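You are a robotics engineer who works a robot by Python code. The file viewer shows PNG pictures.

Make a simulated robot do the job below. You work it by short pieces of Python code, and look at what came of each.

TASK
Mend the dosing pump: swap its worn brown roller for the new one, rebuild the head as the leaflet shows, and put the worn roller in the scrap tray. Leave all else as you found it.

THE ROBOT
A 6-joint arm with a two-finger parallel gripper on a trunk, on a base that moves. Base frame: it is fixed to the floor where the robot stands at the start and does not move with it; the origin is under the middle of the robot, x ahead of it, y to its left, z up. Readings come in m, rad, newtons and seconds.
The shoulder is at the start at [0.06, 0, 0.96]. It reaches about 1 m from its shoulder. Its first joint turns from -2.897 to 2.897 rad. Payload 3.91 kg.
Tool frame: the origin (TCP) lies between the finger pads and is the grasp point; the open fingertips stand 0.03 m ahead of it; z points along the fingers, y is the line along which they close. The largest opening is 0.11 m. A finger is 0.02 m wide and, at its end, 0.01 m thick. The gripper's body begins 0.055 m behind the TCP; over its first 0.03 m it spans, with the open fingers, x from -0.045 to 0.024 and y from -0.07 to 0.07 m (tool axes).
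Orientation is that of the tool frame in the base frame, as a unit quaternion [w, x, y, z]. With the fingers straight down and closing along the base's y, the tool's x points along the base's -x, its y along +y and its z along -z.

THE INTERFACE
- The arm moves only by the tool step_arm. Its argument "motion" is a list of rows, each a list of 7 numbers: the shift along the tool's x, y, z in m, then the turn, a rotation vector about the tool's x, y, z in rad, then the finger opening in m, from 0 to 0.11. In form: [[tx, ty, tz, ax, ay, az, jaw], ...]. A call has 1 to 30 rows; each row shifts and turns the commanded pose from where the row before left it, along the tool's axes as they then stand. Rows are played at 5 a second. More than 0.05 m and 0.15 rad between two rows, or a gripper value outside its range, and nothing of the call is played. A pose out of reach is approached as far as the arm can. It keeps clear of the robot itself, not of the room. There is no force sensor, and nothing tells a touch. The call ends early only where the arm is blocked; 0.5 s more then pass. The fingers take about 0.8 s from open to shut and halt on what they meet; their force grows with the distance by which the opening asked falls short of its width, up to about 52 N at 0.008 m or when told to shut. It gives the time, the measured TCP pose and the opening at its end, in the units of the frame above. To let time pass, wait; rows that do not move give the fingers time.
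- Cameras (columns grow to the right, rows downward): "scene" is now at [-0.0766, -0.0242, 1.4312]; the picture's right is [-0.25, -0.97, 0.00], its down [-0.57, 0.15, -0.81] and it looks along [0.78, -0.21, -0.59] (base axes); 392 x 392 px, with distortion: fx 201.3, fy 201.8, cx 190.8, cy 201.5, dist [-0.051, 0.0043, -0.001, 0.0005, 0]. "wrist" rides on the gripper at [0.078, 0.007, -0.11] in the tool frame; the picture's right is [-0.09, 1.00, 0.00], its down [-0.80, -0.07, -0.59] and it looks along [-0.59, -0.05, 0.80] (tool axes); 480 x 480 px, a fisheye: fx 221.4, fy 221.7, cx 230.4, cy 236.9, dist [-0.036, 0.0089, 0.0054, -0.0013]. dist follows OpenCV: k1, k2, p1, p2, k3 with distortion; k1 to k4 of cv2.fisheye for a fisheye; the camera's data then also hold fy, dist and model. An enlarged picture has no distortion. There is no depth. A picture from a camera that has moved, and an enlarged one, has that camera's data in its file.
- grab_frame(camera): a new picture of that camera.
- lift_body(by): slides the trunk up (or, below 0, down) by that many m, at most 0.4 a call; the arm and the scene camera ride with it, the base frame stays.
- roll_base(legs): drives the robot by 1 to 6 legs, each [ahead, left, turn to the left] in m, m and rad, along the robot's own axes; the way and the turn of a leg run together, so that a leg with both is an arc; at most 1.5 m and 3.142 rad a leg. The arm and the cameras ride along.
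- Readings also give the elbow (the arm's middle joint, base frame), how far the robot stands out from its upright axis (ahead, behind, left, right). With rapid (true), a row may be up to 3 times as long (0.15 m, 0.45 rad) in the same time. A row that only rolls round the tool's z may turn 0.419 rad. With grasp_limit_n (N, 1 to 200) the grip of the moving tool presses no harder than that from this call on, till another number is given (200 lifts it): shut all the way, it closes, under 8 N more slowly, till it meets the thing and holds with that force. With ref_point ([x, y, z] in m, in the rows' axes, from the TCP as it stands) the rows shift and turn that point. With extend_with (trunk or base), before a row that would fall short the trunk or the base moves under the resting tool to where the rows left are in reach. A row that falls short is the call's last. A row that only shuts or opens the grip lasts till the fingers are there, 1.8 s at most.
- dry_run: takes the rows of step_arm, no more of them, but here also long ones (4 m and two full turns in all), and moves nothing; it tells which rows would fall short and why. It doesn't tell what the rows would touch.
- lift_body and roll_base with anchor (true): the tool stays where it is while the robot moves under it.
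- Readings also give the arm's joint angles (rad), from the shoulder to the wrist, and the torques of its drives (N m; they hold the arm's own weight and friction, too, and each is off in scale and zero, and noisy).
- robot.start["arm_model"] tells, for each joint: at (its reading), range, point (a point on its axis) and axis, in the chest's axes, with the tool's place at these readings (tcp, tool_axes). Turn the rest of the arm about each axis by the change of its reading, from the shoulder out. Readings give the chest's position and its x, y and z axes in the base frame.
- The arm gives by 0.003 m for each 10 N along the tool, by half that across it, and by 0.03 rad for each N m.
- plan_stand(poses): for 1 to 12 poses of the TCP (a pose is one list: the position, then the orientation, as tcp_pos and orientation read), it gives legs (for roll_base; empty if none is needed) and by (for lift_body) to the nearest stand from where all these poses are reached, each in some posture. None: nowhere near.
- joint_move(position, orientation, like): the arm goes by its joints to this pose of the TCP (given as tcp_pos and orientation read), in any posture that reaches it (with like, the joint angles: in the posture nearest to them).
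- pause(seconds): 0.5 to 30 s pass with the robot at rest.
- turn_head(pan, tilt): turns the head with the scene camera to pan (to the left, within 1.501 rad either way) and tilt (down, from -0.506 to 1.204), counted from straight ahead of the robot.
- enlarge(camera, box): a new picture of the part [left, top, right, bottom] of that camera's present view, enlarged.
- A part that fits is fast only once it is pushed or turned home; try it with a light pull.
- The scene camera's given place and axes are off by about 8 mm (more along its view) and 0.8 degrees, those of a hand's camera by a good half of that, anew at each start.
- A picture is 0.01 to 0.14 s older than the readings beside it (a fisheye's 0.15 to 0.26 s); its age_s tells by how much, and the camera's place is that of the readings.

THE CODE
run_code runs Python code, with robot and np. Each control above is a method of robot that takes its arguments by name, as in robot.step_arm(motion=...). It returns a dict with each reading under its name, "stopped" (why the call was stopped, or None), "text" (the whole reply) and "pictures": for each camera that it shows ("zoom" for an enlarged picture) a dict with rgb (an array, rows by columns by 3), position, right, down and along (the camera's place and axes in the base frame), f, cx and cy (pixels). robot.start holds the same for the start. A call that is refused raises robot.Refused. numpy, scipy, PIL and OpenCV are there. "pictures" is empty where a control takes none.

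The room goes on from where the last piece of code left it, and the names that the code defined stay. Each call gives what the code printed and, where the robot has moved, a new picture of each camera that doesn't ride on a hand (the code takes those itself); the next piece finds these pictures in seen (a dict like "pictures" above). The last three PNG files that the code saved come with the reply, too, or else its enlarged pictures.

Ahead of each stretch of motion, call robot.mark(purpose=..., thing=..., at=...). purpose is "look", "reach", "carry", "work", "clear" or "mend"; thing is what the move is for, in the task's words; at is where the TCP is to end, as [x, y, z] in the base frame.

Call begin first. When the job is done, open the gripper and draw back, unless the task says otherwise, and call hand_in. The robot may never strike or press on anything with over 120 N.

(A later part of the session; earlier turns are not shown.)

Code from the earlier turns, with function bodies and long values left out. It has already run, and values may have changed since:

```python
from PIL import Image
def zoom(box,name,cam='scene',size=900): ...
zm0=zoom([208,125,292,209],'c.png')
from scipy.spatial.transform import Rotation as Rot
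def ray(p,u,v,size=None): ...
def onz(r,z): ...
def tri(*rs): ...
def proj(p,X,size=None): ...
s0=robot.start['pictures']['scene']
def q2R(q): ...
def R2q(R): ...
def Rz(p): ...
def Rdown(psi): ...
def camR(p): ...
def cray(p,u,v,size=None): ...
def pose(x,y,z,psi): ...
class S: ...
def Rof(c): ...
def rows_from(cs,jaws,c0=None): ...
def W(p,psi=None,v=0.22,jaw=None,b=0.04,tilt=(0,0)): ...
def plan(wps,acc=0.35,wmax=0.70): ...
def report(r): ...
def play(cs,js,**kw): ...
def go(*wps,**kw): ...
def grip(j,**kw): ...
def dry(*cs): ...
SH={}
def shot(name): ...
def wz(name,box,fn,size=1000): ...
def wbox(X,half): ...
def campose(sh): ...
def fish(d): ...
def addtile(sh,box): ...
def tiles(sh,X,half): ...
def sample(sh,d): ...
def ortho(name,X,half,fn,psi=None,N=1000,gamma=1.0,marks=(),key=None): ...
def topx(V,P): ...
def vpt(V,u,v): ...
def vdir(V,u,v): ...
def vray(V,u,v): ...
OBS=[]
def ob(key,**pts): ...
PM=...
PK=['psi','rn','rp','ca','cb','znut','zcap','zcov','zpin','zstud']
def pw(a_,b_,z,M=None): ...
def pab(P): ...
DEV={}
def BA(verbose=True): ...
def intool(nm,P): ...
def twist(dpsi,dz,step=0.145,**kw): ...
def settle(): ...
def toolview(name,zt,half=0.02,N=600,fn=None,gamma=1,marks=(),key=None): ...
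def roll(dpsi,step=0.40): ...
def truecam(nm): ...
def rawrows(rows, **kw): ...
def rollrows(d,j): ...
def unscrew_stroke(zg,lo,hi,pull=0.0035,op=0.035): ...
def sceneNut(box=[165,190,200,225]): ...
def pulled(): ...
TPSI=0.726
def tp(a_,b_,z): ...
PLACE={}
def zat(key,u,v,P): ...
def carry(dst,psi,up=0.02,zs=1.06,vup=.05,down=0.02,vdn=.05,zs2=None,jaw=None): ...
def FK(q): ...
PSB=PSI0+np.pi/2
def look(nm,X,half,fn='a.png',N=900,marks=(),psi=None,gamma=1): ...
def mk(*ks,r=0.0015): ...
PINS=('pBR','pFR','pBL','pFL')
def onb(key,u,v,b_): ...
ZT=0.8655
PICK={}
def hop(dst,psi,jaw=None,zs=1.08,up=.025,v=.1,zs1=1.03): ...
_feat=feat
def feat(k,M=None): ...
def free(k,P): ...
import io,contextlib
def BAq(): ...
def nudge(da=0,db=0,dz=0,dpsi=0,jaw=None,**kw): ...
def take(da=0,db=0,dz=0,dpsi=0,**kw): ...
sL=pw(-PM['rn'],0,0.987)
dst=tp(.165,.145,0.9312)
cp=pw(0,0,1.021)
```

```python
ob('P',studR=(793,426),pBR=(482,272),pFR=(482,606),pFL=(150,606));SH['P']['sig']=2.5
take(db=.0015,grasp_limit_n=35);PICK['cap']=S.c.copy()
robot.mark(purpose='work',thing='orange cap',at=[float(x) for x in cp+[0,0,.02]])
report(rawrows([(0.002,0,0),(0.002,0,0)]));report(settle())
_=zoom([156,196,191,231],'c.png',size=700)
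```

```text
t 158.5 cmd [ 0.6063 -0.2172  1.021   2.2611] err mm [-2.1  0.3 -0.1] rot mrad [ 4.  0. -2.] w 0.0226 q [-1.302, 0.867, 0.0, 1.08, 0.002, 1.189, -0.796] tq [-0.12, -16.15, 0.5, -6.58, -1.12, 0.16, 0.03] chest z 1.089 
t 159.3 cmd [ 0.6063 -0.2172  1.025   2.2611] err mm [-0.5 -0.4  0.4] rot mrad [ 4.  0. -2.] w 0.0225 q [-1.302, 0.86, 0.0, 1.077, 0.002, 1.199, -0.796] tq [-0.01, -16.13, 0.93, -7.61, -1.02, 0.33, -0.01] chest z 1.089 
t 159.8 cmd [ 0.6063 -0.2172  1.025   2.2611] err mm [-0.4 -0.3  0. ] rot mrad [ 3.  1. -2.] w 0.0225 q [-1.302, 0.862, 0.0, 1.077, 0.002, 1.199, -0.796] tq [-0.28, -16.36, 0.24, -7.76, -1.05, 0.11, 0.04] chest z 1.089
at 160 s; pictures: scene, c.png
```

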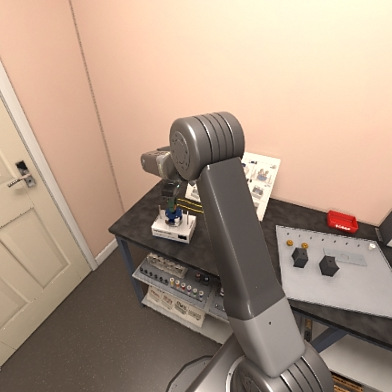

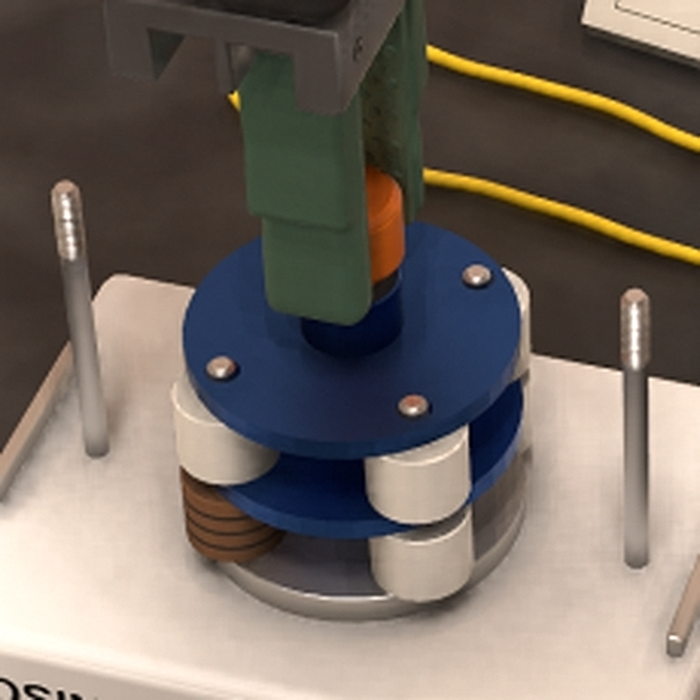

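```python
dst=tp(.25,.145,0.896)
robot.mark(purpose='carry',thing='orange cap',at=[float(x) for x in dst])
carry(dst,TPSI+np.pi/2,up=.014,zs=1.075,zs2=1.03,down=.012)
PLACE['cap']=S.c.copy()
grip(0.038)
BIAS=pw(0,.0013,0)-pw(0,0,0)
hb=pw(0,0,1.009)
robot.mark(purpose='reach',thing='upper blue disc',at=[float(x) for x in hb])
hop(hb+BIAS,PSB,zs=1.08,up=.025,zs1=1.05);settle()
V=look('Q',pw(0.02,0,.974),0.055,marks=mk('studR',*PINS)+[(pw(0,0,.974),.036),(pw(0,0,.990),.010)])
zq=zoom([156,196,191,231],'c.png',size=700)
```

```text
t 165.0 cmd [ 1.0215 -0.7897  0.896   2.2968] err mm [-2.3 -1.7 -0.6] rot mrad [-3. -1. -5.] w 0.0225 q [-0.016, 0.93, 0.0, 1.405, -0.002, 0.805, -2.115] tq [0.29, -13.28, 0.52, -4.42, -0.43, 0.01, -0.1] chest z 1.0901 
t 165.8 cmd [ 1.0215 -0.7897  0.896   2.2968] err mm [-2.5 -1.7 -0.6] rot mrad [ 0.  0. -5.] w 0.0373 q [-0.016, 0.93, 0.0, 1.405, 0.0, 0.805, -2.117] tq [-0.61, -14.02, 0.38, -4.44, -0.51, 0.1, -0.01] chest z 1.0899 
t 171.3 cmd [ 0.6062 -0.2173  1.009   2.2611] err mm [-3.1 -2.  -3.1] rot mrad [1. 6. 5.] w 0.0373 q [-1.302, 0.88, 0.0, 1.1, 0.005, 1.161, -0.805] tq [0.06, -17.27, 0.58, -7.62, -0.97, -0.05, -0.04] chest z 1.0885
at 172 s; pictures: scene, a.png, c.png
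```

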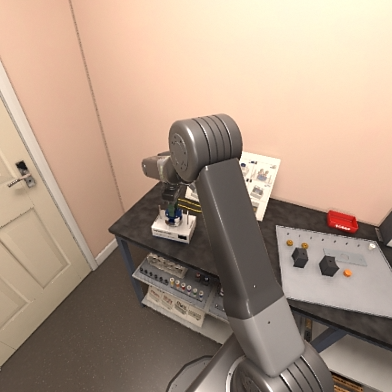

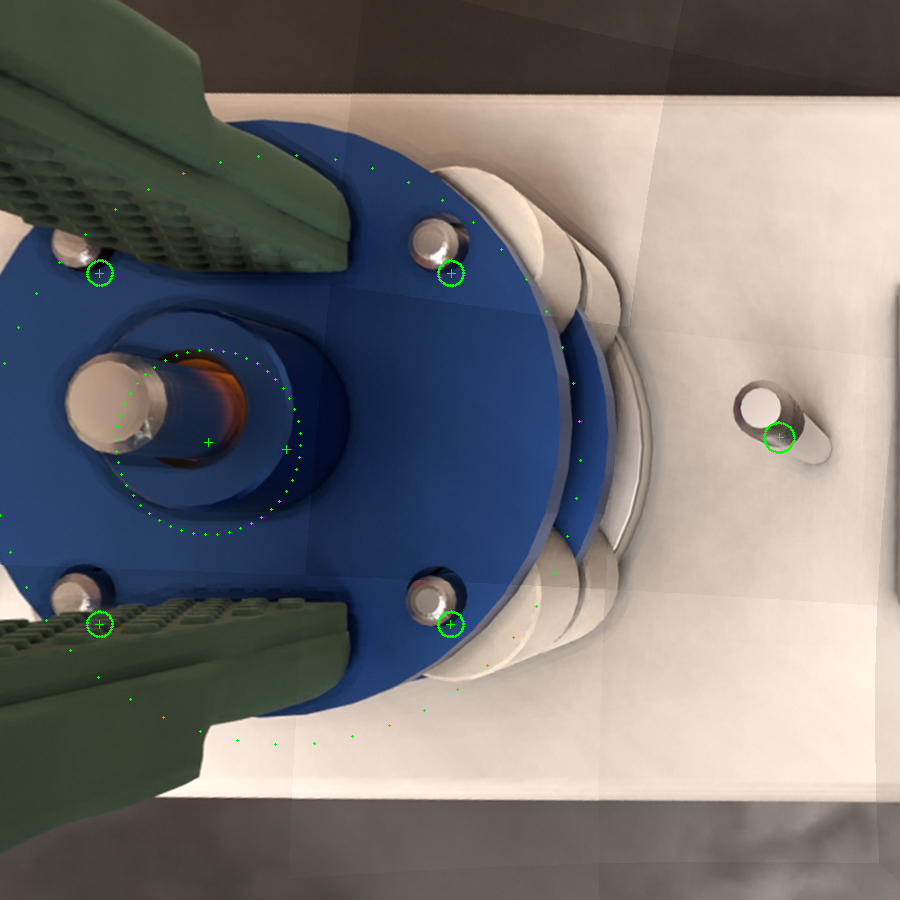

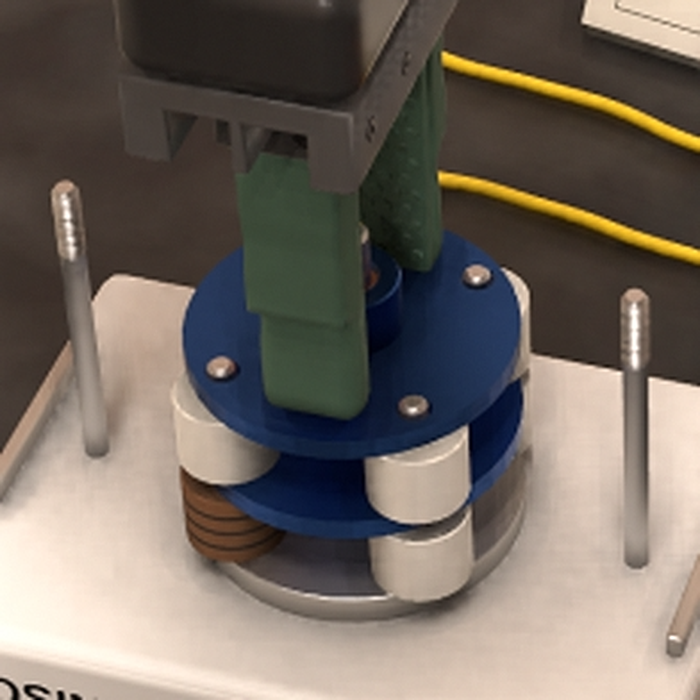

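```python
ob('Q',studR=(760,408),pBR=(431,242),pFR=(428,601));SH['Q']['sig']=5
for k,P in (('xsh',pw(0,0,1.0)),): free(k,P)
ob('Q',xsh=(108,402))
_i=[i for i,o in enumerate(OBS) if o[1]=='xsh'];del OBS[_i[0]];PK[:]=[k for k in PK if not k.startswith('xsh')]
ob('Q',pFL=(72,597))
BAq()
def est_raw(rd):
    P,R=FK(rd['joint angles']);P=P+np.array(rd['chest position'])-[0.4162,-0.832,1.09];return P,np.array(rd['tcp_pos'])
for nm in 'FGLMNOPQ':
    sh=SH[nm];t=sh['c'][:3]+DEV[nm][:3];P,Rd=est_raw(sh['rd']);print(nm,'FK-true',np.round((P-t)*1000,1),'read-true',np.round((Rd-t)*1000,1),'yaw',np.round(1000*(Rot.from_matrix(q2R(sh['rd']['orientation'])@Rof(sh['c']).T).as_rotvec()[2]-DEV[nm][5])),np.round(1000*(Rot.from_matrix(FK(sh['rd']['joint angles'])[1]@Rof(sh['c']).T).as_rotvec()[2]-DEV[nm][5])))
for c,rd in S.log[10:]:
    P,Rd=est_raw(rd);print(rd['clock'],c[:3],np.round((P-c[:3])*1000,1),np.round((Rd-c[:3])*1000,1))
print('shaft top',zat('Q',108,402,pw(0,0,1)),'hub top',zat('Q',195,409,pw(0,0,1)))
```

```text
cost 40.8 cam t [ 0.0744  0.0087 -0.1058] rot [ 0.0012  0.0014 -0.0025] sd [0.0005 0.0004 0.0006 0.0021 0.0024 0.0023] fing [0.0009 0.0097]
{'C': [0.6056, -0.2178], 'psi': 0.6888, 'rn': 0.0626, 'rp': 0.0211, 'ca': 0.0775, 'cb': 0.0268, 'znut': 1.0038, 'zcap': 1.0058, 'zcov': 0.9868, 'zpin': 0.9772, 'zstud': 0.9989}
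A [-1.1  0.5 -0.9 -2.4  3.5 -0.7]
B [ 0.9 -0.2  0.9  1.7 -1.9  6. ]
C [ 0.5 -0.2  3.1  0.4 -1.  -0.6]
F [ 0.3  0.3  0.3 -0.6 -0.1 -2.9]
G [-0.3 -0.5  0.2 -0.5  0.7 -0.9]
L [ 1.4  1.9  0.2  0.8 -2.3 -4.5]
M [ 1.   1.4  0.1 -0.8 -0.2 -0.4]
N [-0.7 -0.3 -0.8  1.4  1.   3.5]
O [-0.2 -1.3 -0.3 -0.9  0.7 -0.5]
P [-1.4 -0.1 -2.2  0.1  1.5 -0.9]
Q [-1.1 -2.9 -1.9  0.9  3.   6.7]
worst [('L', 'cFR', 0.35), ('A', 'pFL', 0.29), ('C', 'nutL', 0.29), ('B', 'pBL', 0.28)]
F FK-true [-1.2  0.1  2.6] read-true [-1.7  0.9  0. ] yaw 1.0 -0.0
G FK-true [-0.4  0.4  1.9] read-true [-0.5  0.4  0.9] yaw 0.0 -1.0
L FK-true [-0.2  1.1  3.1] read-true [-0.9  0.9  0.8] yaw -1.0 -1.0
M FK-true [-0.   0.5  2.8] read-true [-0.8  0.7  0.7] yaw -0.0 -0.0
N FK-true [-1.   0.4  1.4] read-true [-0.1 -1.   0.3] yaw -1.0 -1.0
O FK-true [-0.5  0.9  3.4] read-true [-2.4  0.2  0.6] yaw 1.0 2.0
P FK-true [-1.8  1.7  1.8] read-true [-0.8  0.4  1.1] yaw -1.0 -3.0
Q FK-true [-2.9 -0.4  0.9] read-true [-1.6  0.6 -0.8] yaw -2.0 -1.0
58.6 [ 0.9635 -0.5737  0.925 ] [ 0.7 -0.1  1.1] [-1.  -0.4 -0.9]
59.1 [ 0.9635 -0.5737  0.925 ] [1.  0.1 2.2] [-1.  -0.4 -0.8]
60.3 [ 0.9635 -0.5737  0.8955] [-0.8  0.3  3.8] [-2.2  1.   1.8]
60.8 [ 0.9635 -0.5737  0.8955] [-0.5  0.8  4. ] [-2.2  1.1  1.8]
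61.4 [ 0.9635 -0.5737  0.8955] [-0.7  0.7  2.2] [-1.5  1.4 -0.6]
67.9 [ 0.5651 -0.169   1.019 ] [0.1 0.1 1.2] [-0.  -0.2  0.1]
68.4 [ 0.5651 -0.169   1.019 ] [0.1 0.1 1.2] [ 0.1 -0.3  0.2]
102.1 [ 1.0033 -0.6186  0.897 ] [-0.4 -2.   3.4] [-1.1 -0.4  3.1]
103.6 [ 1.0033 -0.6186  0.897 ] [-1.8 -1.4  1. ] [-1.8 -0.7 -1.1]
108.9 [ 0.6052 -0.2177  1.035 ] [1.3 2.6 3.4] [0.5 2.8 0.9]
109.4 [ 0.6052 -0.2177  1.035 ] [1.2 3.  3.4] [0.5 2.8 1. ]
110.6 [ 0.604  -0.2193  1.0085] [1.  1.9 2.8] [0.3 2.  0.6]
111.1 [ 0.604  -0.2193  1.0085] [1.  1.9 2.8] [0.2 2.1 0.8]
118.3 [ 1.0913 -0.7478  0.8958] [ 0.7 -0.9  3.5] [ 1.2 -2.6  1.6]
119.8 [ 1.0913 -0.7478  0.8958] [-1.1  0.1  2.1] [-2.  -0.3  1.1]
126.0 [ 0.6451 -0.2666  0.987 ] [-0.7 -0.7  0.3] [-0.7 -1.4 -0.4]
126.5 [ 0.6451 -0.2666  0.987 ] [-1.7  0.1  0.6] [-0.8 -1.3 -0.5]
128.5 [ 0.646  -0.2659  0.987 ] [-1.3 -0.1  0.9] [-2.5  0.4 -0.4]
133.8 [ 0.9165 -0.6489  0.9305] [ 0.4 -1.1  1.8] [-1.7 -0.3 -0.2]
135.2 [ 0.9165 -0.6489  0.9305] [-1.3 -0.1  0.3] [-2.2  1.1 -1. ]
141.0 [ 0.5653 -0.1698  0.987 ] [-0.7 -0.2  3.1] [-2.6 -1.1  0.3]
141.5 [ 0.5653 -0.1698  0.987 ] [-0.7 -0.4  3.1] [-2.6 -1.1  0.3]
143.1 [ 0.566  -0.1682  0.987 ] [-0.1  0.5  3. ] [-0.6 -0.1 -1.4]
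149.2 [ 0.965  -0.7261  0.9312] [ 2.1 -1.6  0.5] [ 1.5 -2.4  0. ]
150.7 [ 0.965  -0.7261  0.9312] [ 1.  -1.5 -0.2] [ 0.5 -1.3 -0.9]
156.3 [ 0.6052 -0.2181  1.021 ] [-3.   1.9 -0.4] [-2.2  0.2 -1.1]
156.8 [ 0.6052 -0.2181  1.021 ] [-3.2  1.6 -0.4] [-2.2  0.3 -1.1]
158.5 [ 0.6063 -0.2172  1.021 ] [-2.3  1.2  0.7] [-2.1  0.3 -0.1]
159.8 [ 0.6063 -0.2172  1.025 ] [-2.2  0.7  0.7] [-0.4 -0.3  0. ]
165.0 [ 1.0215 -0.7897  0.896 ] [-1.9 -1.6  1.4] [-2.3 -1.7 -0.6]
165.8 [ 1.0215 -0.7897  0.896 ] [-1.9 -1.2  1.1] [-2.5 -1.7 -0.6]
171.3 [ 0.6062 -0.2173  1.009 ] [-4.  -3.4 -2.2] [-3.1 -2.  -3.1]
171.8 [ 0.6062 -0.2173  1.009 ] [-4.  -3.3 -1. ] [-2.7 -2.3 -2.7]
shaft top (array([ 0.6055, -0.2179,  1.0018]), [0.0001, 0.0001]) hub top (array([ 0.6057, -0.2177,  0.9881]), [0.0002, 0.0002])
at 172 s; pictures: none, as the robot has not moved
```

```python
PSI0=PM['psi'];PSB=PSI0+np.pi/2
def est(rd=None):
    rd=rd or S.last;P,Rd=est_raw(rd)
    p=0.55*(Rd-np.array([-.0010,.0004,.0005]))+0.45*(P-np.array([-.0009,.0006,.0022]))
    e=Rot.from_matrix(q2R(rd['orientation'])@Rof(S.c).T).as_rotvec()
    return p,S.c[3]+e[2]+0.0005
def sync(yaw=True):
    p,ps=est();print('sync mm',np.round((p-S.c[:3])*1000,1),'mrad',round((ps-S.c[3])*1000,1));S.c[:3]=p
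    if yaw: S.c[3]=S.c[3]+0.6*(ps-S.c[3])
def takeat(P,psi=None,**kw):
    c=S.c.copy();c[:3]=P
    if psi is not None:c[3]=psi
    return play([c,c],[S.jaw,0.0],**kw)
S.c[:3]+=DEV['Q'][:3];S.c[3]+=.005
takeat(pw(0,0,1.0075),PSB,grasp_limit_n=25);settle();PICK['discU']=S.c.copy();print(est()[0]-S.c[:3])
V=look('R',pw(0.012,0,.974),0.04,N=700,marks=mk(*PINS))
dst=tp(.345,.115,0.915)
robot.mark(purpose='carry',thing='upper blue disc',at=[float(dst[0]),float(dst[1]),0.904])
o,R=truecam('Q')
print('disc top',zat('Q',558,432,pw(.036,0,1)),'disc bottom',zat('Q',570,432,pw(.036,0,1)),'lower top',zat('Q',608,440,pw(.036,0,1)),zat('Q',616,440,pw(.036,0,1)),'rotor',zat('Q',640,448,pw(.036,0,1)))
```

```text
t 173.3 cmd [ 0.6056 -0.2178  1.0075  2.2596] err mm [-2.2  1.8  0.6] rot mrad [ 2.  4. -2.] w 0.0195 q [-1.302, 0.885, 0.0, 1.084, 0.003, 1.171, -0.796] tq [0.16, -16.31, 0.43, -7.24, -0.86, 0.03, -0.07] chest z 1.0885 
[-0.0014  0.0008 -0.0003]
disc top (array([ 0.628 , -0.2459,  0.9758]), [0.0005, 0.0005]) disc bottom (array([ 0.6281, -0.2458,  0.971 ]), [0.0004, 0.0004]) lower top (array([ 0.6282, -0.2458,  0.9525]), [0.0003, 0.0003]) (array([ 0.6283, -0.2457,  0.9481]), [0.0002, 0.0002]) rotor (array([ 0.6281, -0.2458,  0.9325]), [0.0004, 0.0004])
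at 174 s; pictures: scene, a.png
```

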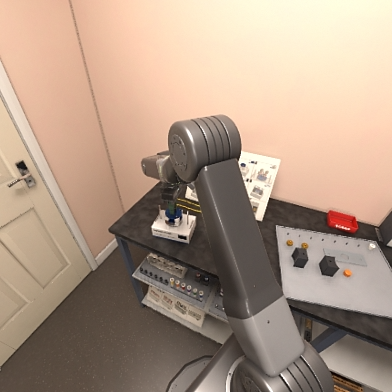

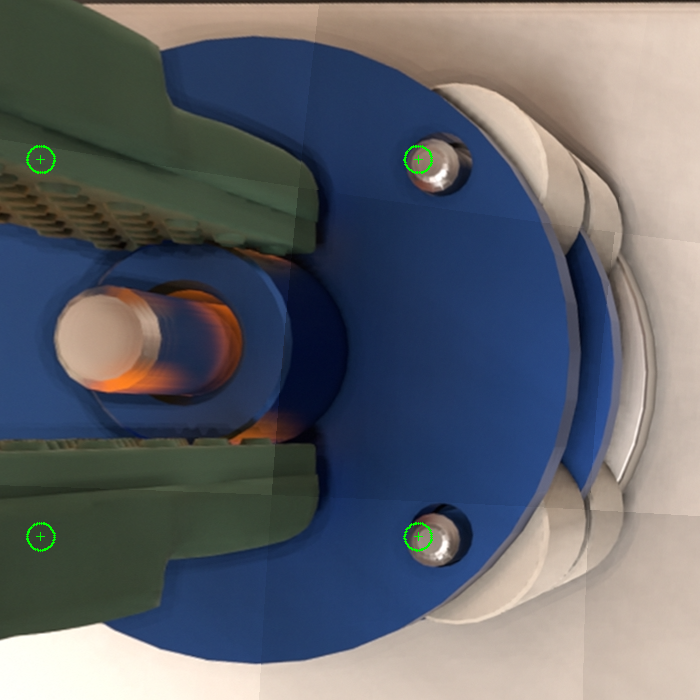

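```python
sync()
dst=tp(.345,.115,0.9012)
carry(dst,TPSI+np.pi/2,up=.034,zs=1.085,zs2=1.02,down=.012)
grip(0.036);sync();PLACE['discU']=S.c.copy()
RP={k:feat('p'+k) for k in ('FR','BL','FL','BR')}
RPSI=dict(FR=PSI0+np.pi/4,BL=PSI0+np.pi/4,FL=PSI0-np.pi/4,BR=PSI0-np.pi/4)
def at(P,z): return np.array([P[0],P[1],z])
def fl(P): return [float(x) for x in P]
robot.mark(purpose='reach',thing='upper roller, front right',at=fl(at(RP['FR'],.986)))
hop(at(RP['FR'],1.012),RPSI['FR'],zs=1.08,up=.025,zs1=1.05);settle();sync()
V=look('S',pw(0,0,.971),0.05,marks=mk(*PINS)+[(at(RP['FR'],.971),.010),(pw(0,0,1.0018),.004)])
zq=zoom([156,196,191,231],'c.png',size=700)
```

```text
sync mm [-1.4  0.8 -0.3] mrad -1.9
t 179.9 cmd [ 1.0621 -0.8807  0.9012  2.2968] err mm [-1.9 -0.7  2.9] rot mrad [ 5.  2. -5.] w 0.0195 q [0.152, 0.979, 0.0, 1.251, 0.003, 0.909, -2.288] tq [0.71, -14.9, 0.43, -4.8, -0.58, 0.4, -0.06] chest z 1.0899 
t 181.2 cmd [ 1.0621 -0.8807  0.9012  2.2968] err mm [-3.5 -0.   0.5] rot mrad [ 3.  3. -5.] w 0.0354 q [0.148, 0.981, 0.0, 1.258, 0.003, 0.902, -2.285] tq [-0.14, -17.07, 0.57, -6.28, -0.82, 0.04, 0.01] chest z 1.0898 
sync mm [-3.1  0.1 -0. ] mrad -4.2
t 187.5 cmd [ 0.6027 -0.2475  1.012   1.4742] err mm [0.4 1.2 3.3] rot mrad [-6. -3.  5.] w 0.0354 q [-1.3, 0.822, 0.0, 1.185, -0.002, 1.136, -0.016] tq [-0.22, -15.95, 0.53, -7.53, -0.8, -0.02, -0.05] chest z 1.0893 
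sync mm [1.5 1.8 2.7] mrad 5.2
at 188 s; pictures: scene, a.png, c.png
```

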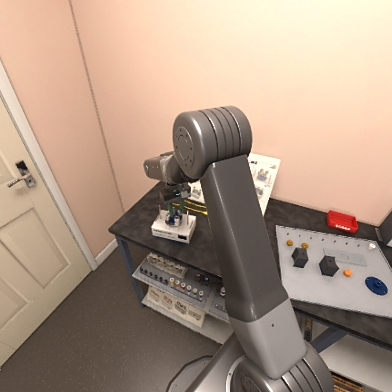

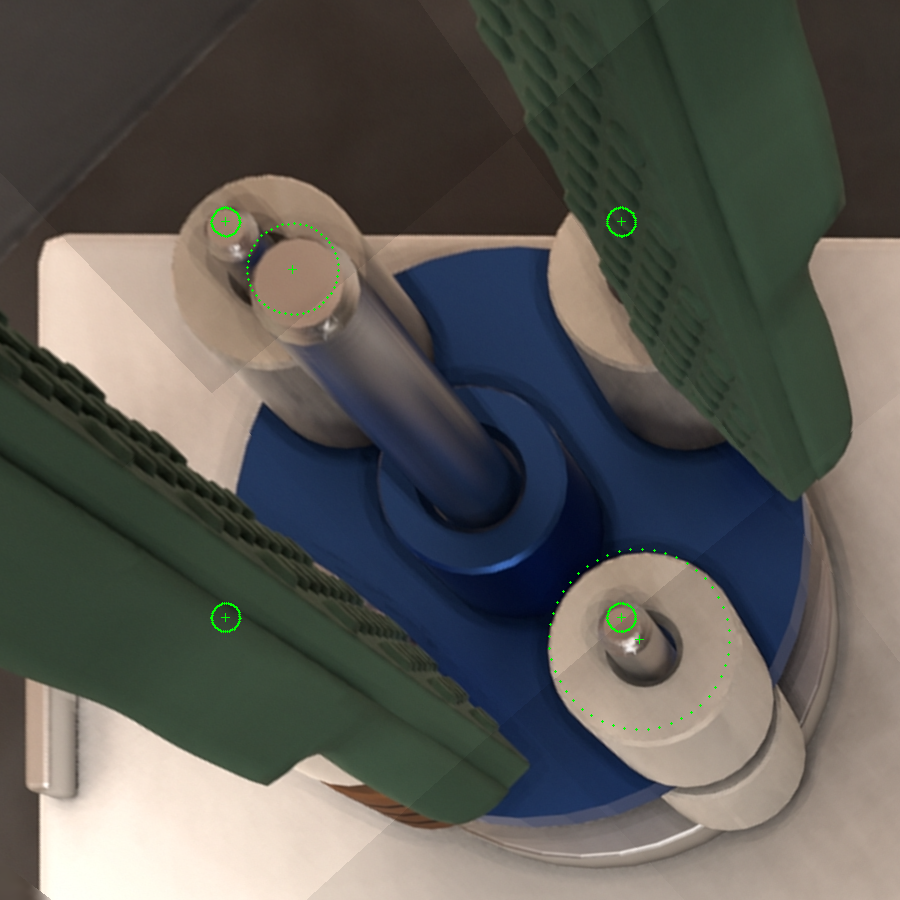

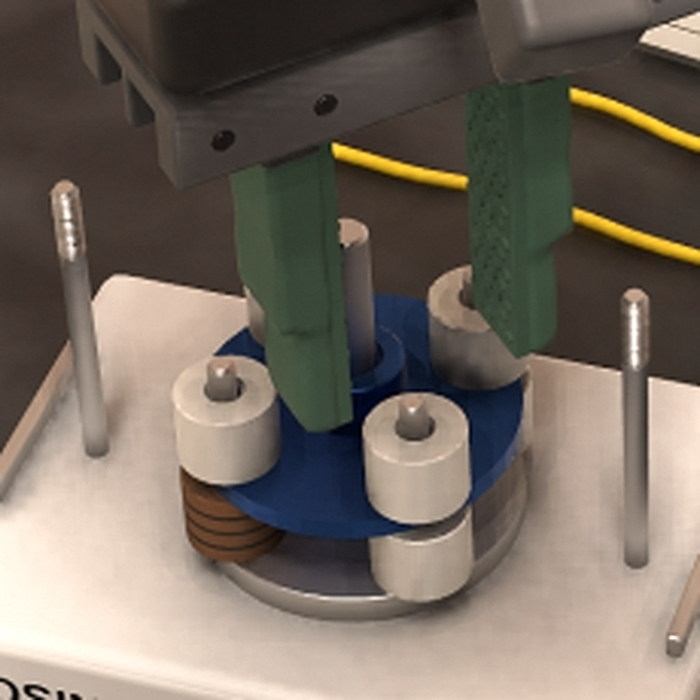

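```python
RT=dict(FR=(.04,.07),BL=(.09,.07),FL=(.14,.06),BR=(.19,.06))
RN=dict(FR='front right',BL='back left',FL='front left',BR='back right')
def roller_off(k):
    sync();takeat(at(RP[k],.986),RPSI[k],grasp_limit_n=20)
    assert 0.018<S.last['width']<0.0235,S.last['width']
    dst=tp(*RT[k],ZT+0.034-0.0003)
    robot.mark(purpose='carry',thing='upper roller, '+RN[k],at=fl(dst))
    carry(dst,RPSI[k],up=.03,zs=1.075,zs2=1.03,down=.012)
    grip(0.036);PLACE[k]=np.r_[est()[0],S.c[3]]
def roller_reach(k):
    robot.mark(purpose='reach',thing='upper roller, '+RN[k],at=fl(at(RP[k],.986)))
    hop(at(RP[k],.986),RPSI[k],zs=1.075,up=.025,zs1=1.05)
go(W(at(RP['FR'],.986),RPSI['FR'],v=.08))
roller_off('FR')
roller_reach('BL');settle();sync()
V=look('T',pw(0,0,.971),0.05,N=700,marks=mk(*PINS)+[(at(RP['BL'],.971),.010),(pw(0,0,1.0018),.004)])
```

```text
t 188.9 cmd [ 0.6027 -0.2475  0.986   1.4742] err mm [ 0.3 -0.   0.2] rot mrad [-3.  6. -5.] w 0.0354 q [-1.299, 0.855, 0.0, 1.218, 0.007, 1.068, -0.014] tq [-0.56, -16.82, 0.32, -7.6, -0.88, -0.01, -0.02] chest z 1.0893 
sync mm [ 0.9  0.  -0.7] mrad -4.8
t 190.4 cmd [ 0.6027 -0.2475  0.986   1.4742] err mm [-0.3 -0.9 -0.1] rot mrad [ 2.  4. -4.] w 0.0201 q [-1.3, 0.852, 0.0, 1.225, 0.003, 1.063, -0.01] tq [0.1, -15.65, 0.23, -6.27, -1.03, 0.29, 0.02] chest z 1.0893 
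t 195.3 cmd [ 0.8259 -0.6824  0.8992  1.4742] err mm [ 1.4 -1.7  1.3] rot mrad [ 2.  4. -4.] w 0.0196 q [-0.384, 0.717, 0.0, 1.929, 0.007, 0.497, -0.93] tq [-0.93, -10.66, 0.6, -3.01, -0.57, -0.49, 0.02] chest z 1.0896 
t 196.8 cmd [ 0.8259 -0.6824  0.8992  1.4742] err mm [-1.1  0.1 -1.3] rot mrad [-1.  4. -1.] w 0.0356 q [-0.387, 0.721, 0.0, 1.932, 0.003, 0.492, -0.929] tq [-0.81, -11.55, 0.43, -2.65, -0.41, -0.07, 0.02] chest z 1.0895 
t 202.2 cmd [ 0.6084 -0.1882  0.986   1.4742] err mm [-0.2 -3.1  0.6] rot mrad [-1.  4. -2.] w 0.0356 q [-1.302, 0.967, 0.0, 0.991, 0.003, 1.183, -0.012] tq [-0.38, -17.7, 0.35, -8.33, -0.87, 0.11, -0.05] chest z 1.0896 
sync mm [ 0.4 -3.4 -0.2] mrad -2.0
at 203 s; pictures: scene, a.png
```

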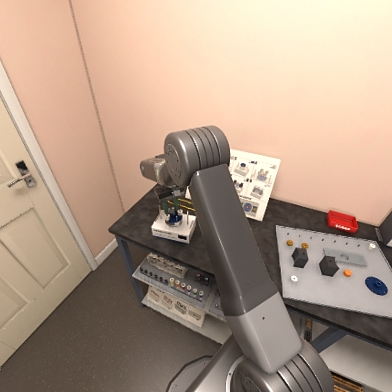

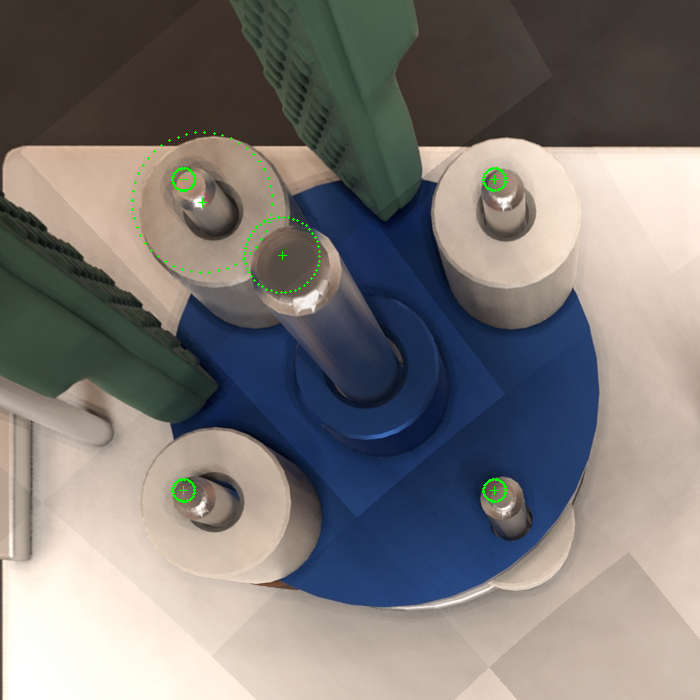

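```python
roller_off('BL')
roller_reach('FL');roller_off('FL')
roller_reach('BR');roller_off('BR')
hb=pw(0,0,1.0075-.023)
robot.mark(purpose='reach',thing='lower blue disc',at=fl(hb))
hop(hb+[0,0,.002],PSB,zs=1.075,up=.025,zs1=1.05);settle();sync()
V=look('U',pw(0.015,0,.952),0.055,marks=mk('studR',*PINS)+[(pw(0,0,.952),.036),(pw(0,0,1.0018),.004)])
_=zoom([270,225,385,340],'c.png',size=800)
```

```text
sync mm [0. 0. 0.] mrad -0.8
t 204.4 cmd [ 0.6084 -0.1882  0.986   1.4742] err mm [-2.2  0.7  0.1] rot mrad [-1. -1. -2.] w 0.02 q [-1.306, 0.972, 0.0, 0.979, -0.002, 1.189, -0.009] tq [-1.34, -18.04, 0.33, -8.43, -0.79, 0.04, -0.02] chest z 1.0896 
t 209.6 cmd [ 0.8591 -0.7198  0.8992  1.4742] err mm [-1.6  2.9  1.3] rot mrad [-1.  1. -1.] w 0.0197 q [-0.274, 0.738, 0.0, 1.876, -0.002, 0.529, -1.038] tq [-1.34, -10.26, 0.36, -3.56, -0.32, -0.65, 0.02] chest z 1.0896 
t 211.2 cmd [ 0.8591 -0.7198  0.8992  1.4742] err mm [-3.4  4.  -1.3] rot mrad [-4.  2. -1.] w 0.0355 q [-0.278, 0.742, 0.0, 1.88, -0.003, 0.522, -1.033] tq [-0.53, -11.77, 0.41, -3.74, -0.48, 0.04, -0.06] chest z 1.0895 
t 217.1 cmd [ 0.5759 -0.215   0.986  -0.0966] err mm [-1.2  2.5  0.5] rot mrad [-2. -2.  3.] w 0.0355 q [-1.354, 0.909, 0.0, 1.107, -0.002, 1.124, 1.609] tq [-0.24, -17.45, 0.24, -7.44, -0.88, 0.09, -0.05] chest z 1.0889 
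sync mm [-0.3  2.3 -0.2] mrad 3.1
t 218.7 cmd [ 0.5759 -0.215   0.986  -0.0966] err mm [-1.1  0.4  0.8] rot mrad [-2.  0.  1.] w 0.0195 q [-1.351, 0.904, 0.0, 1.117, 0.003, 1.119, 1.604] tq [-0.42, -16.87, 0.27, -7.3, -1.1, 0.39, -0.01] chest z 1.0889 
t 224.9 cmd [ 0.8848 -0.7639  0.8992 -0.0966] err mm [-2.  -0.8  1.6] rot mrad [-2.  2.  1.] w 0.0197 q [-0.134, 0.752, 0.0, 1.827, -0.002, 0.564, 0.391] tq [-0.67, -12.17, 0.24, -3.19, -0.49, -0.01, -0.01] chest z 1.0893 
t 225.7 cmd [ 0.8848 -0.7639  0.8992 -0.0966] err mm [-2.4 -0.7  1.9] rot mrad [-2.  2.  1.] w 0.0356 q [-0.136, 0.752, 0.0, 1.827, -0.002, 0.565, 0.391] tq [-0.55, -12.2, 0.32, -3.5, -0.53, 0.03, 0.01] chest z 1.0893 
t 231.5 cmd [ 0.6352 -0.2207  0.986  -0.0966] err mm [0.9 0.3 0.3] rot mrad [-4.  2.  1.] w 0.0356 q [-1.251, 0.92, 0.0, 1.086, 0.003, 1.136, 1.504] tq [-0.45, -17.38, 0.4, -7.75, -0.82, -0.06, -0.03] chest z 1.0899 
sync mm [ 1.6 -0.4 -0.1] mrad 1.1
t 233.2 cmd [ 0.6352 -0.2207  0.986  -0.0966] err mm [-0.9  0.6  0.4] rot mrad [-2. -2.  1.] w 0.0198 q [-1.257, 0.918, 0.0, 1.086, 0.0, 1.138, 1.51] tq [-0.61, -17.14, 0.72, -8.31, -0.89, 0.04, -0.01] chest z 1.0899 
t 238.7 cmd [ 0.918  -0.8013  0.8992 -0.0966] err mm [-1.4 -0.5  2.7] rot mrad [-2. -2.  1.] w 0.0198 q [-0.033, 0.785, 0.0, 1.74, -0.002, 0.616, 0.29] tq [-0.09, -11.57, 0.31, -4.14, -0.33, -0.16, -0.04] chest z 1.09 
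t 240.3 cmd [ 0.918  -0.8013  0.8992 -0.0966] err mm [-1.2  0.3  0.2] rot mrad [-2.  0.  1.] w 0.0357 q [-0.035, 0.787, 0.0, 1.742, -0.002, 0.614, 0.291] tq [-0.82, -13.22, 0.61, -4.51, -0.53, 0.15, 0.0] chest z 1.0899 
t 246.5 cmd [ 0.6056 -0.2178  0.9865  2.2596] err mm [-1.   1.1  2. ] rot mrad [-2.  1. -1.] w 0.0357 q [-1.304, 0.911, 0.0, 1.103, 0.0, 1.127, -0.792] tq [-0.47, -17.63, 0.43, -7.15, -0.82, -0.02, -0.03] chest z 1.0898 
sync mm [-0.5  0.7  0.8] mrad -0.0
at 247 s; pictures: scene, a.png, c.png
```

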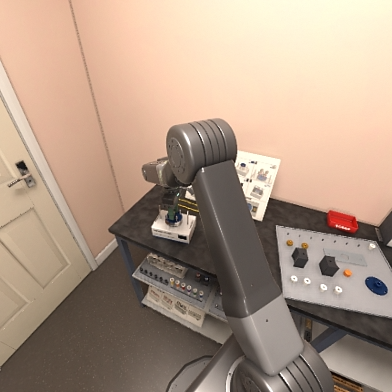

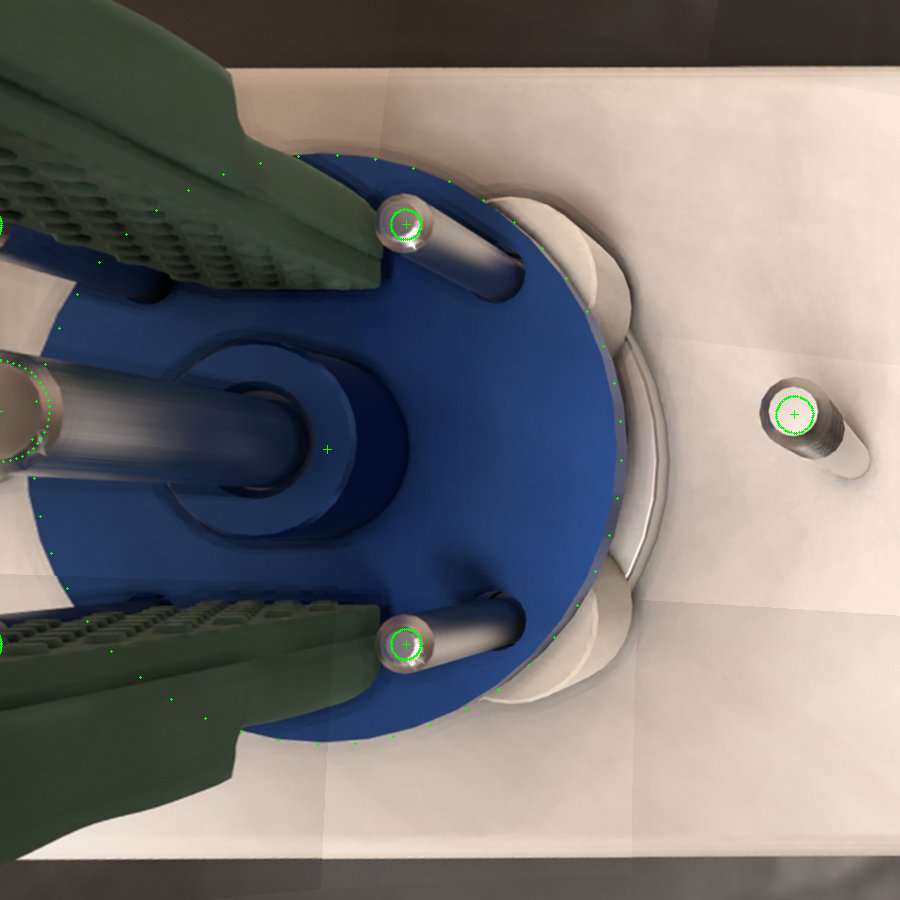

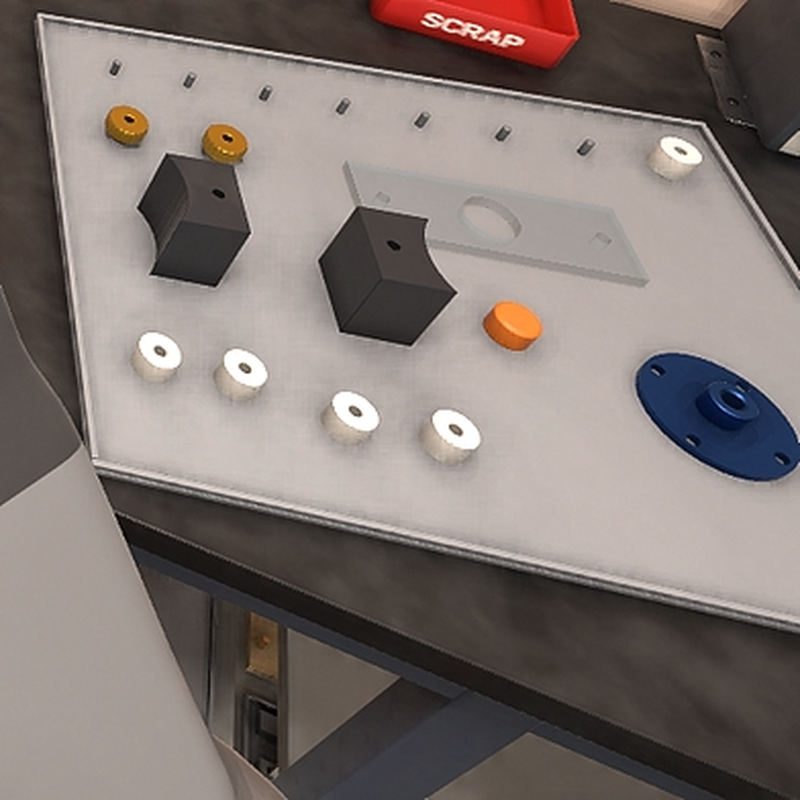

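```python
takeat(pw(0,0,.9845),PSB,grasp_limit_n=25);PICK['discL']=S.c.copy()
dst=tp(.272,.058,0.9018)
robot.mark(purpose='carry',thing='lower blue disc',at=fl(dst))
carry(dst,TPSI+np.pi/2,up=.057,vup=.06,zs=1.085,zs2=1.03,down=.012)
grip(0.036);PLACE['discL']=np.r_[est()[0],S.c[3]]
robot.mark(purpose='reach',thing='worn brown roller',at=fl(at(RP['FL'],.963)))
hop(at(RP['FL'],.990),RPSI['FL'],zs=1.075,up=.025,zs1=1.05);settle();sync()
V=look('V',pw(0,0,.948),0.055,marks=mk(*PINS)+[(at(RP['FL'],.948),.011),(pw(0,0,1.0018),.004)])
zq=zoom([156,196,191,231],'c.png',size=700)
```

```text
t 248.3 cmd [ 0.6056 -0.2178  0.9845  2.2596] err mm [0.3 0.3 0.2] rot mrad [-5. -2. -2.] w 0.0195 q [-1.304, 0.915, 0.0, 1.105, -0.002, 1.126, -0.792] tq [-1.62, -17.02, 0.52, -8.33, -0.88, 0.08, 0.0] chest z 1.0898 
t 254.6 cmd [ 0.971  -0.8639  0.9018  2.2968] err mm [-1.  -4.1  0.4] rot mrad [ 3.  1. -5.] w 0.0195 q [0.122, 0.85, 0.0, 1.566, 0.002, 0.726, -2.257] tq [-1.0, -12.6, 0.62, -4.35, -0.51, 0.18, 0.05] chest z 1.0892 
t 256.0 cmd [ 0.971  -0.8639  0.9018  2.2968] err mm [-2.3 -2.7 -0.6] rot mrad [ 2.  4. -5.] w 0.0358 q [0.119, 0.852, 0.0, 1.569, 0.002, 0.724, -2.253] tq [-0.88, -14.77, 0.71, -4.76, -0.74, -0.08, 0.02] chest z 1.0891 
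t 262.4 cmd [ 0.5759 -0.215   0.99   -0.0966] err mm [ 0.1 -0.  -1.1] rot mrad [-4.  0. -1.] w 0.0358 q [-1.349, 0.902, 0.0, 1.115, 0.002, 1.122, 1.609] tq [-0.35, -17.42, 0.41, -7.56, -0.83, -0.08, -0.05] chest z 1.0896 
sync mm [ 0.8 -0.3 -2.4] mrad -0.9
at 263 s; pictures: scene, a.png, c.png
```

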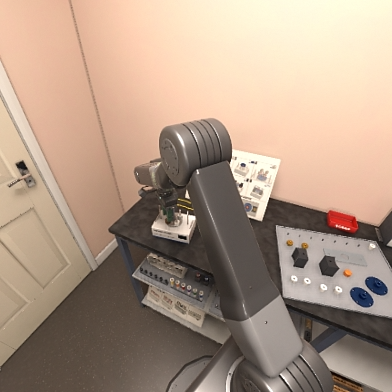

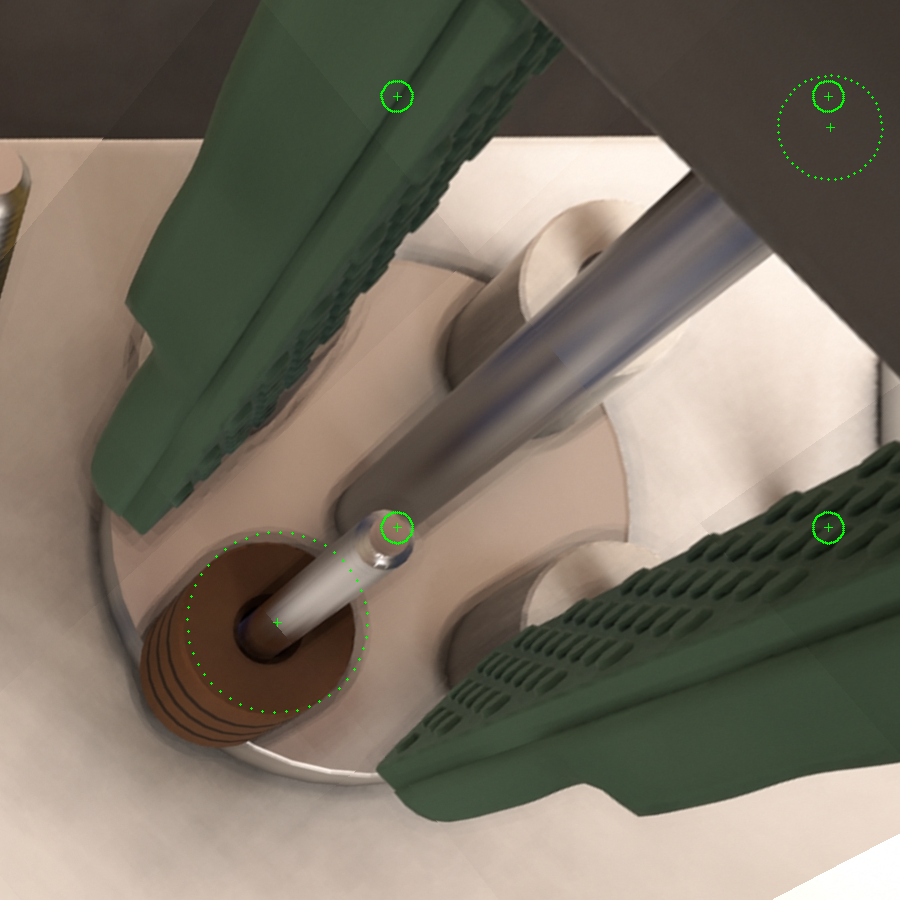

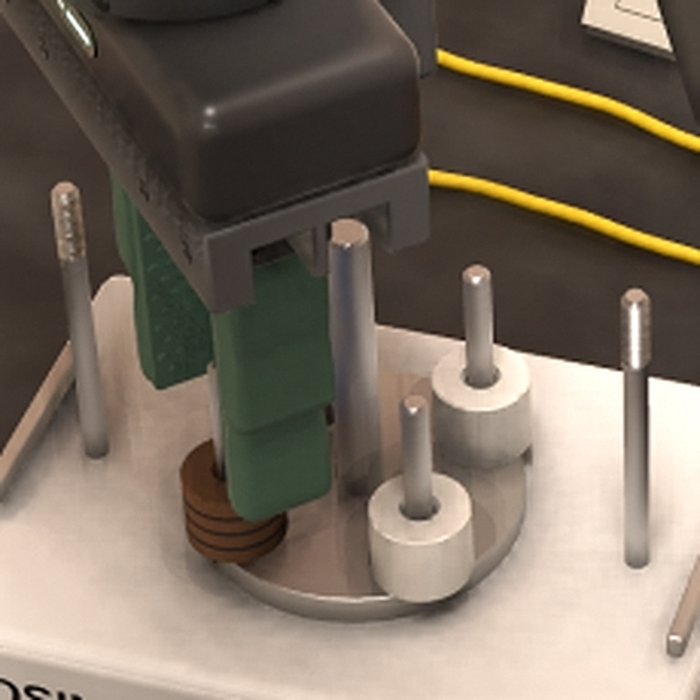

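```python
TILT=(0.055,-0.255)
SC=np.array([1.274,-0.649,0.902])
dry([.95,-.60,1.06,0.2],[SC[0]-.01,SC[1],1.0,.42,*TILT],[*SC,.42,*TILT])
go(W(at(RP['FL'],.9625),RPSI['FL'],v=.08));sync()
takeat(at(RP['FL'],.963),RPSI['FL'],grasp_limit_n=20)
assert 0.017<S.last['width']<0.0235
robot.mark(purpose='carry',thing='worn brown roller',at=fl(SC))
p0=S.c[:3].copy()
go(W(p0+[0,0,.053],v=.06,b=.003),W(at(p0,1.075),v=.16,b=.05),W([.95,-.60,1.07],.2,b=.15),W([SC[0]-.012,SC[1]-.003,1.02],.42,tilt=TILT,b=.04),W(SC+[-.004,-.001,.05],.42,tilt=TILT,v=.12));settle();sync()
V=look('W',[1.2898,-0.6433,.892],0.08,psi=.52,N=800,marks=[([1.282,-.647,.866],.011)])
```

```text
every row is in reach
t 263.8 cmd [ 0.5759 -0.215   0.9625 -0.0966] err mm [-1.1 -0.5  0.4] rot mrad [-4.  0. -1.] w 0.0358 q [-1.351, 0.937, 0.0, 1.131, 0.002, 1.075, 1.609] tq [-0.84, -17.88, 0.42, -7.35, -0.83, -0.09, 0.03] chest z 1.0896 
sync mm [-0.4 -0.9 -0.4] mrad -0.9
t 265.3 cmd [ 0.5759 -0.215   0.963  -0.0966] err mm [1.3 0.1 0.1] rot mrad [-6.  0. -3.] w 0.0199 q [-1.349, 0.937, 0.0, 1.126, 0.002, 1.082, 1.607] tq [0.05, -16.99, 0.35, -6.58, -0.72, 0.09, -0.04] chest z 1.0896 
rows 32
t 273.2 cmd [ 1.27  -0.65   0.952  0.42 ] err mm [ 0.  -2.1  0.5] rot mrad [-3.  2.  0.] w 0.0197 q [-0.136, 1.318, 0.0, 0.379, -0.024, 1.185, -0.119] tq [-0.64, -22.15, 0.38, -8.93, -1.12, -0.25, 0.0] chest z 1.0894 
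sync mm [ 1.  -2.3  0.3] mrad 0.6
at 274 s; pictures: scene, a.png
```

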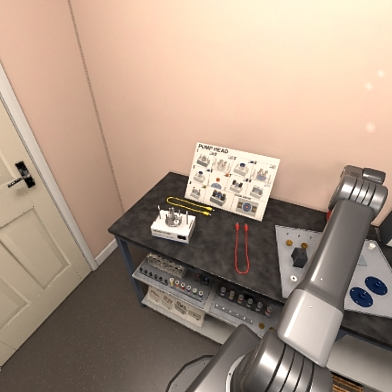

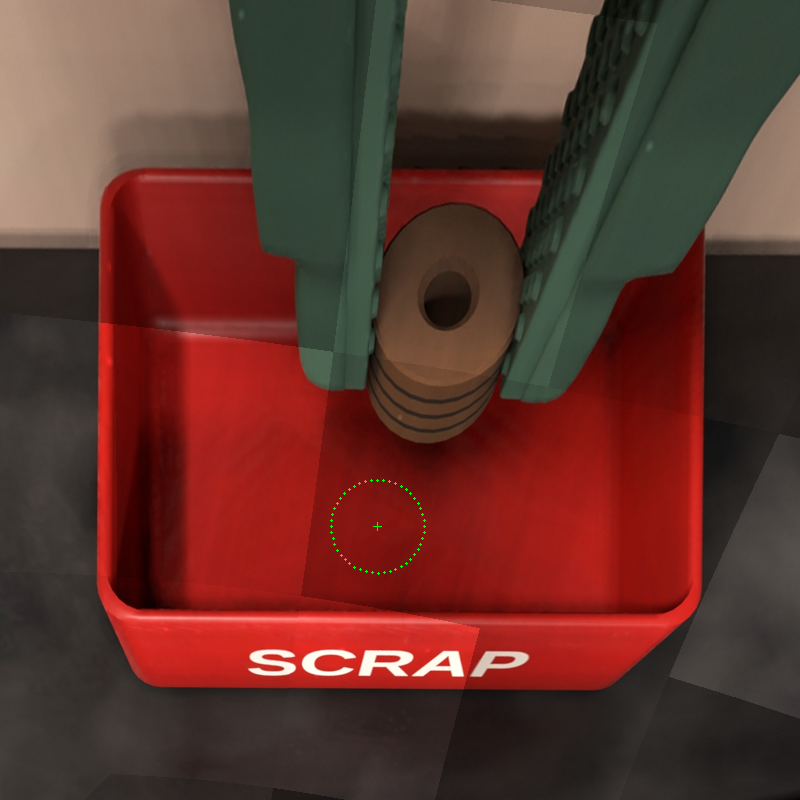

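```python
go(W(SC+[.002,0,0],.42,tilt=TILT,v=.08))
grip(0.036);settle()
V=look('X',[1.2898,-0.6433,.875],0.06,psi=.52,N=600)
Image.fromarray(SH['X']['rgb']).resize((800,800),Image.LANCZOS).save('w.png')
print('console FL foot',onz(ray(zm0,388,213,900),.868),'BL foot',onz(ray(zm0,252,175,900),.868),'front far',onz(ray(zm0,850,12,900),.868))
P=onz(ray(zm0,388,213,900),.868)
for uv in ((741/3,368/3),(702/3,345/3)):
    o,d=ray(s0,*uv);u=np.array([.49,-.872,0]);print(o+d*((P-o)@u)/(d@u))
```

```text
t 275.1 cmd [ 1.276 -0.649  0.902  0.42 ] err mm [-2.3  0.9  1.3] rot mrad [-1. -0.  3.] w 0.0197 q [-0.14, 1.391, 0.0, 0.361, -0.028, 1.127, -0.112] tq [-1.78, -20.69, 0.37, -7.97, -0.75, -0.2, 0.05] chest z 1.0895 
t 275.9 cmd [ 1.276 -0.649  0.902  0.42 ] err mm [-3.3  2.9 -0.3] rot mrad [-1.  2.  2.] w 0.0357 q [-0.141, 1.391, 0.0, 0.363, -0.028, 1.126, -0.112] tq [-0.27, -22.61, 0.32, -9.09, -0.97, -0.37, -0.03] chest z 1.0894 
console FL foot [ 1.3162 -0.8313  0.868 ] BL foot [ 1.4198 -0.767   0.868 ] front far [ 1.7003 -1.5139  0.868 ]
[ 1.323  -0.8275  1.0309]
[ 1.4313 -0.7666  1.065 ]
at 276 s; pictures: scene, a.png, w.png
```

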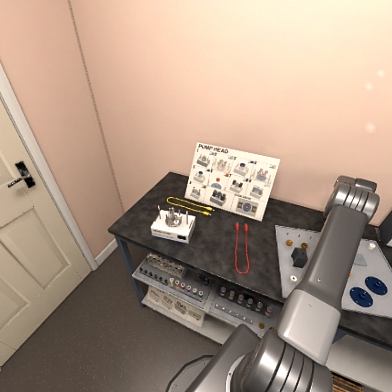

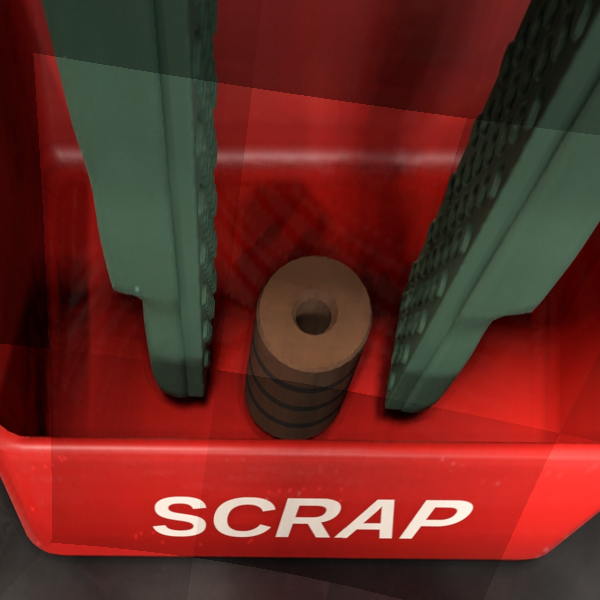

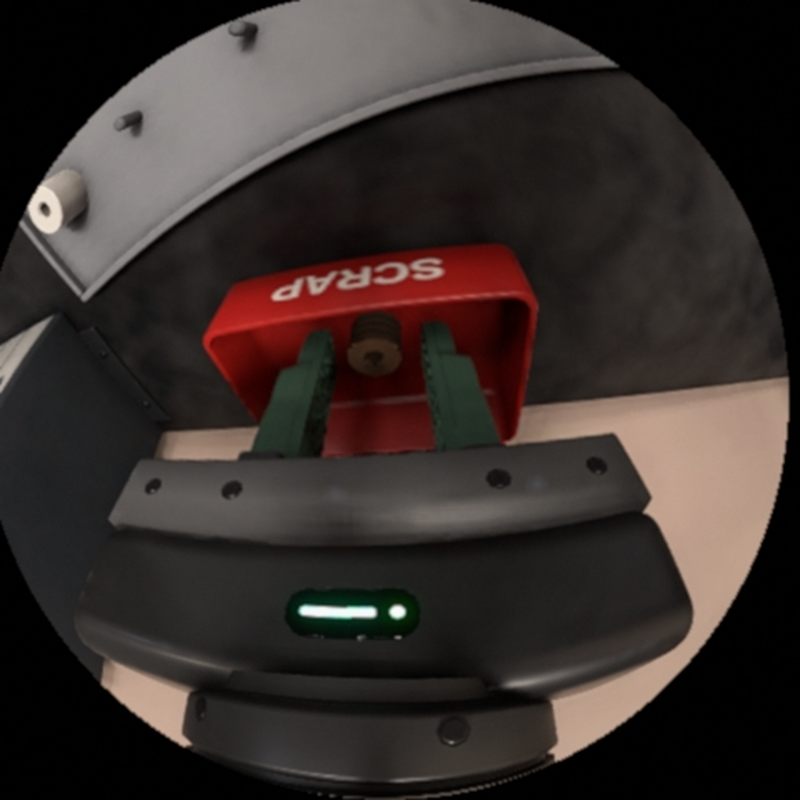

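```python
sync()
o,R=campose(SH['X']);SH['X']['c']=S.c.copy();o,R=campose(SH['X'])
print('console',onz((o,R@cray(SH['X'],58,315,800)),.8625),'roller',onz((o,R@cray(SH['X'],45,209,800)),.8845))
NR=np.array([1.2418,-0.7976,0.8995])
robot.mark(purpose='reach',thing='new roller',at=fl(NR))
p0=S.c[:3].copy()
go(W(p0+[-.012,-.003,.06],.42,tilt=TILT,v=.12,b=.02),W([1.205,-.73,.98],-.25,b=.04),W(at(NR,.965),-.25,v=.12,b=.02),W(at(NR,.925),v=.1));settle();sync()
V=look('Y',at(NR,.8845),0.035,psi=-.25,N=700,marks=[(at(NR,.8845),.011)])
Image.fromarray(SH['Y']['rgb']).resize((700,700),Image.LANCZOS).save('w.png')
```

```text
sync mm [-1.8  1.7 -0. ] mrad 2.8
console [ 1.3233 -0.8323  0.8625] roller [ 1.2387 -0.7938  0.8845]
t 279.6 cmd [ 1.2418 -0.7976  0.925  -0.25  ] err mm [-0.9 -2.4  0.7] rot mrad [ 0.  0. -5.] w 0.0357 q [0.045, 1.365, 0.0, 0.33, 0.0, 1.445, 0.37] tq [-0.25, -22.51, 0.52, -8.92, -1.02, -0.11, -0.05] chest z 1.0893 
sync mm [ 0.3 -2.1  0.2] mrad -4.2
at 280 s; pictures: scene, a.png, w.png
```

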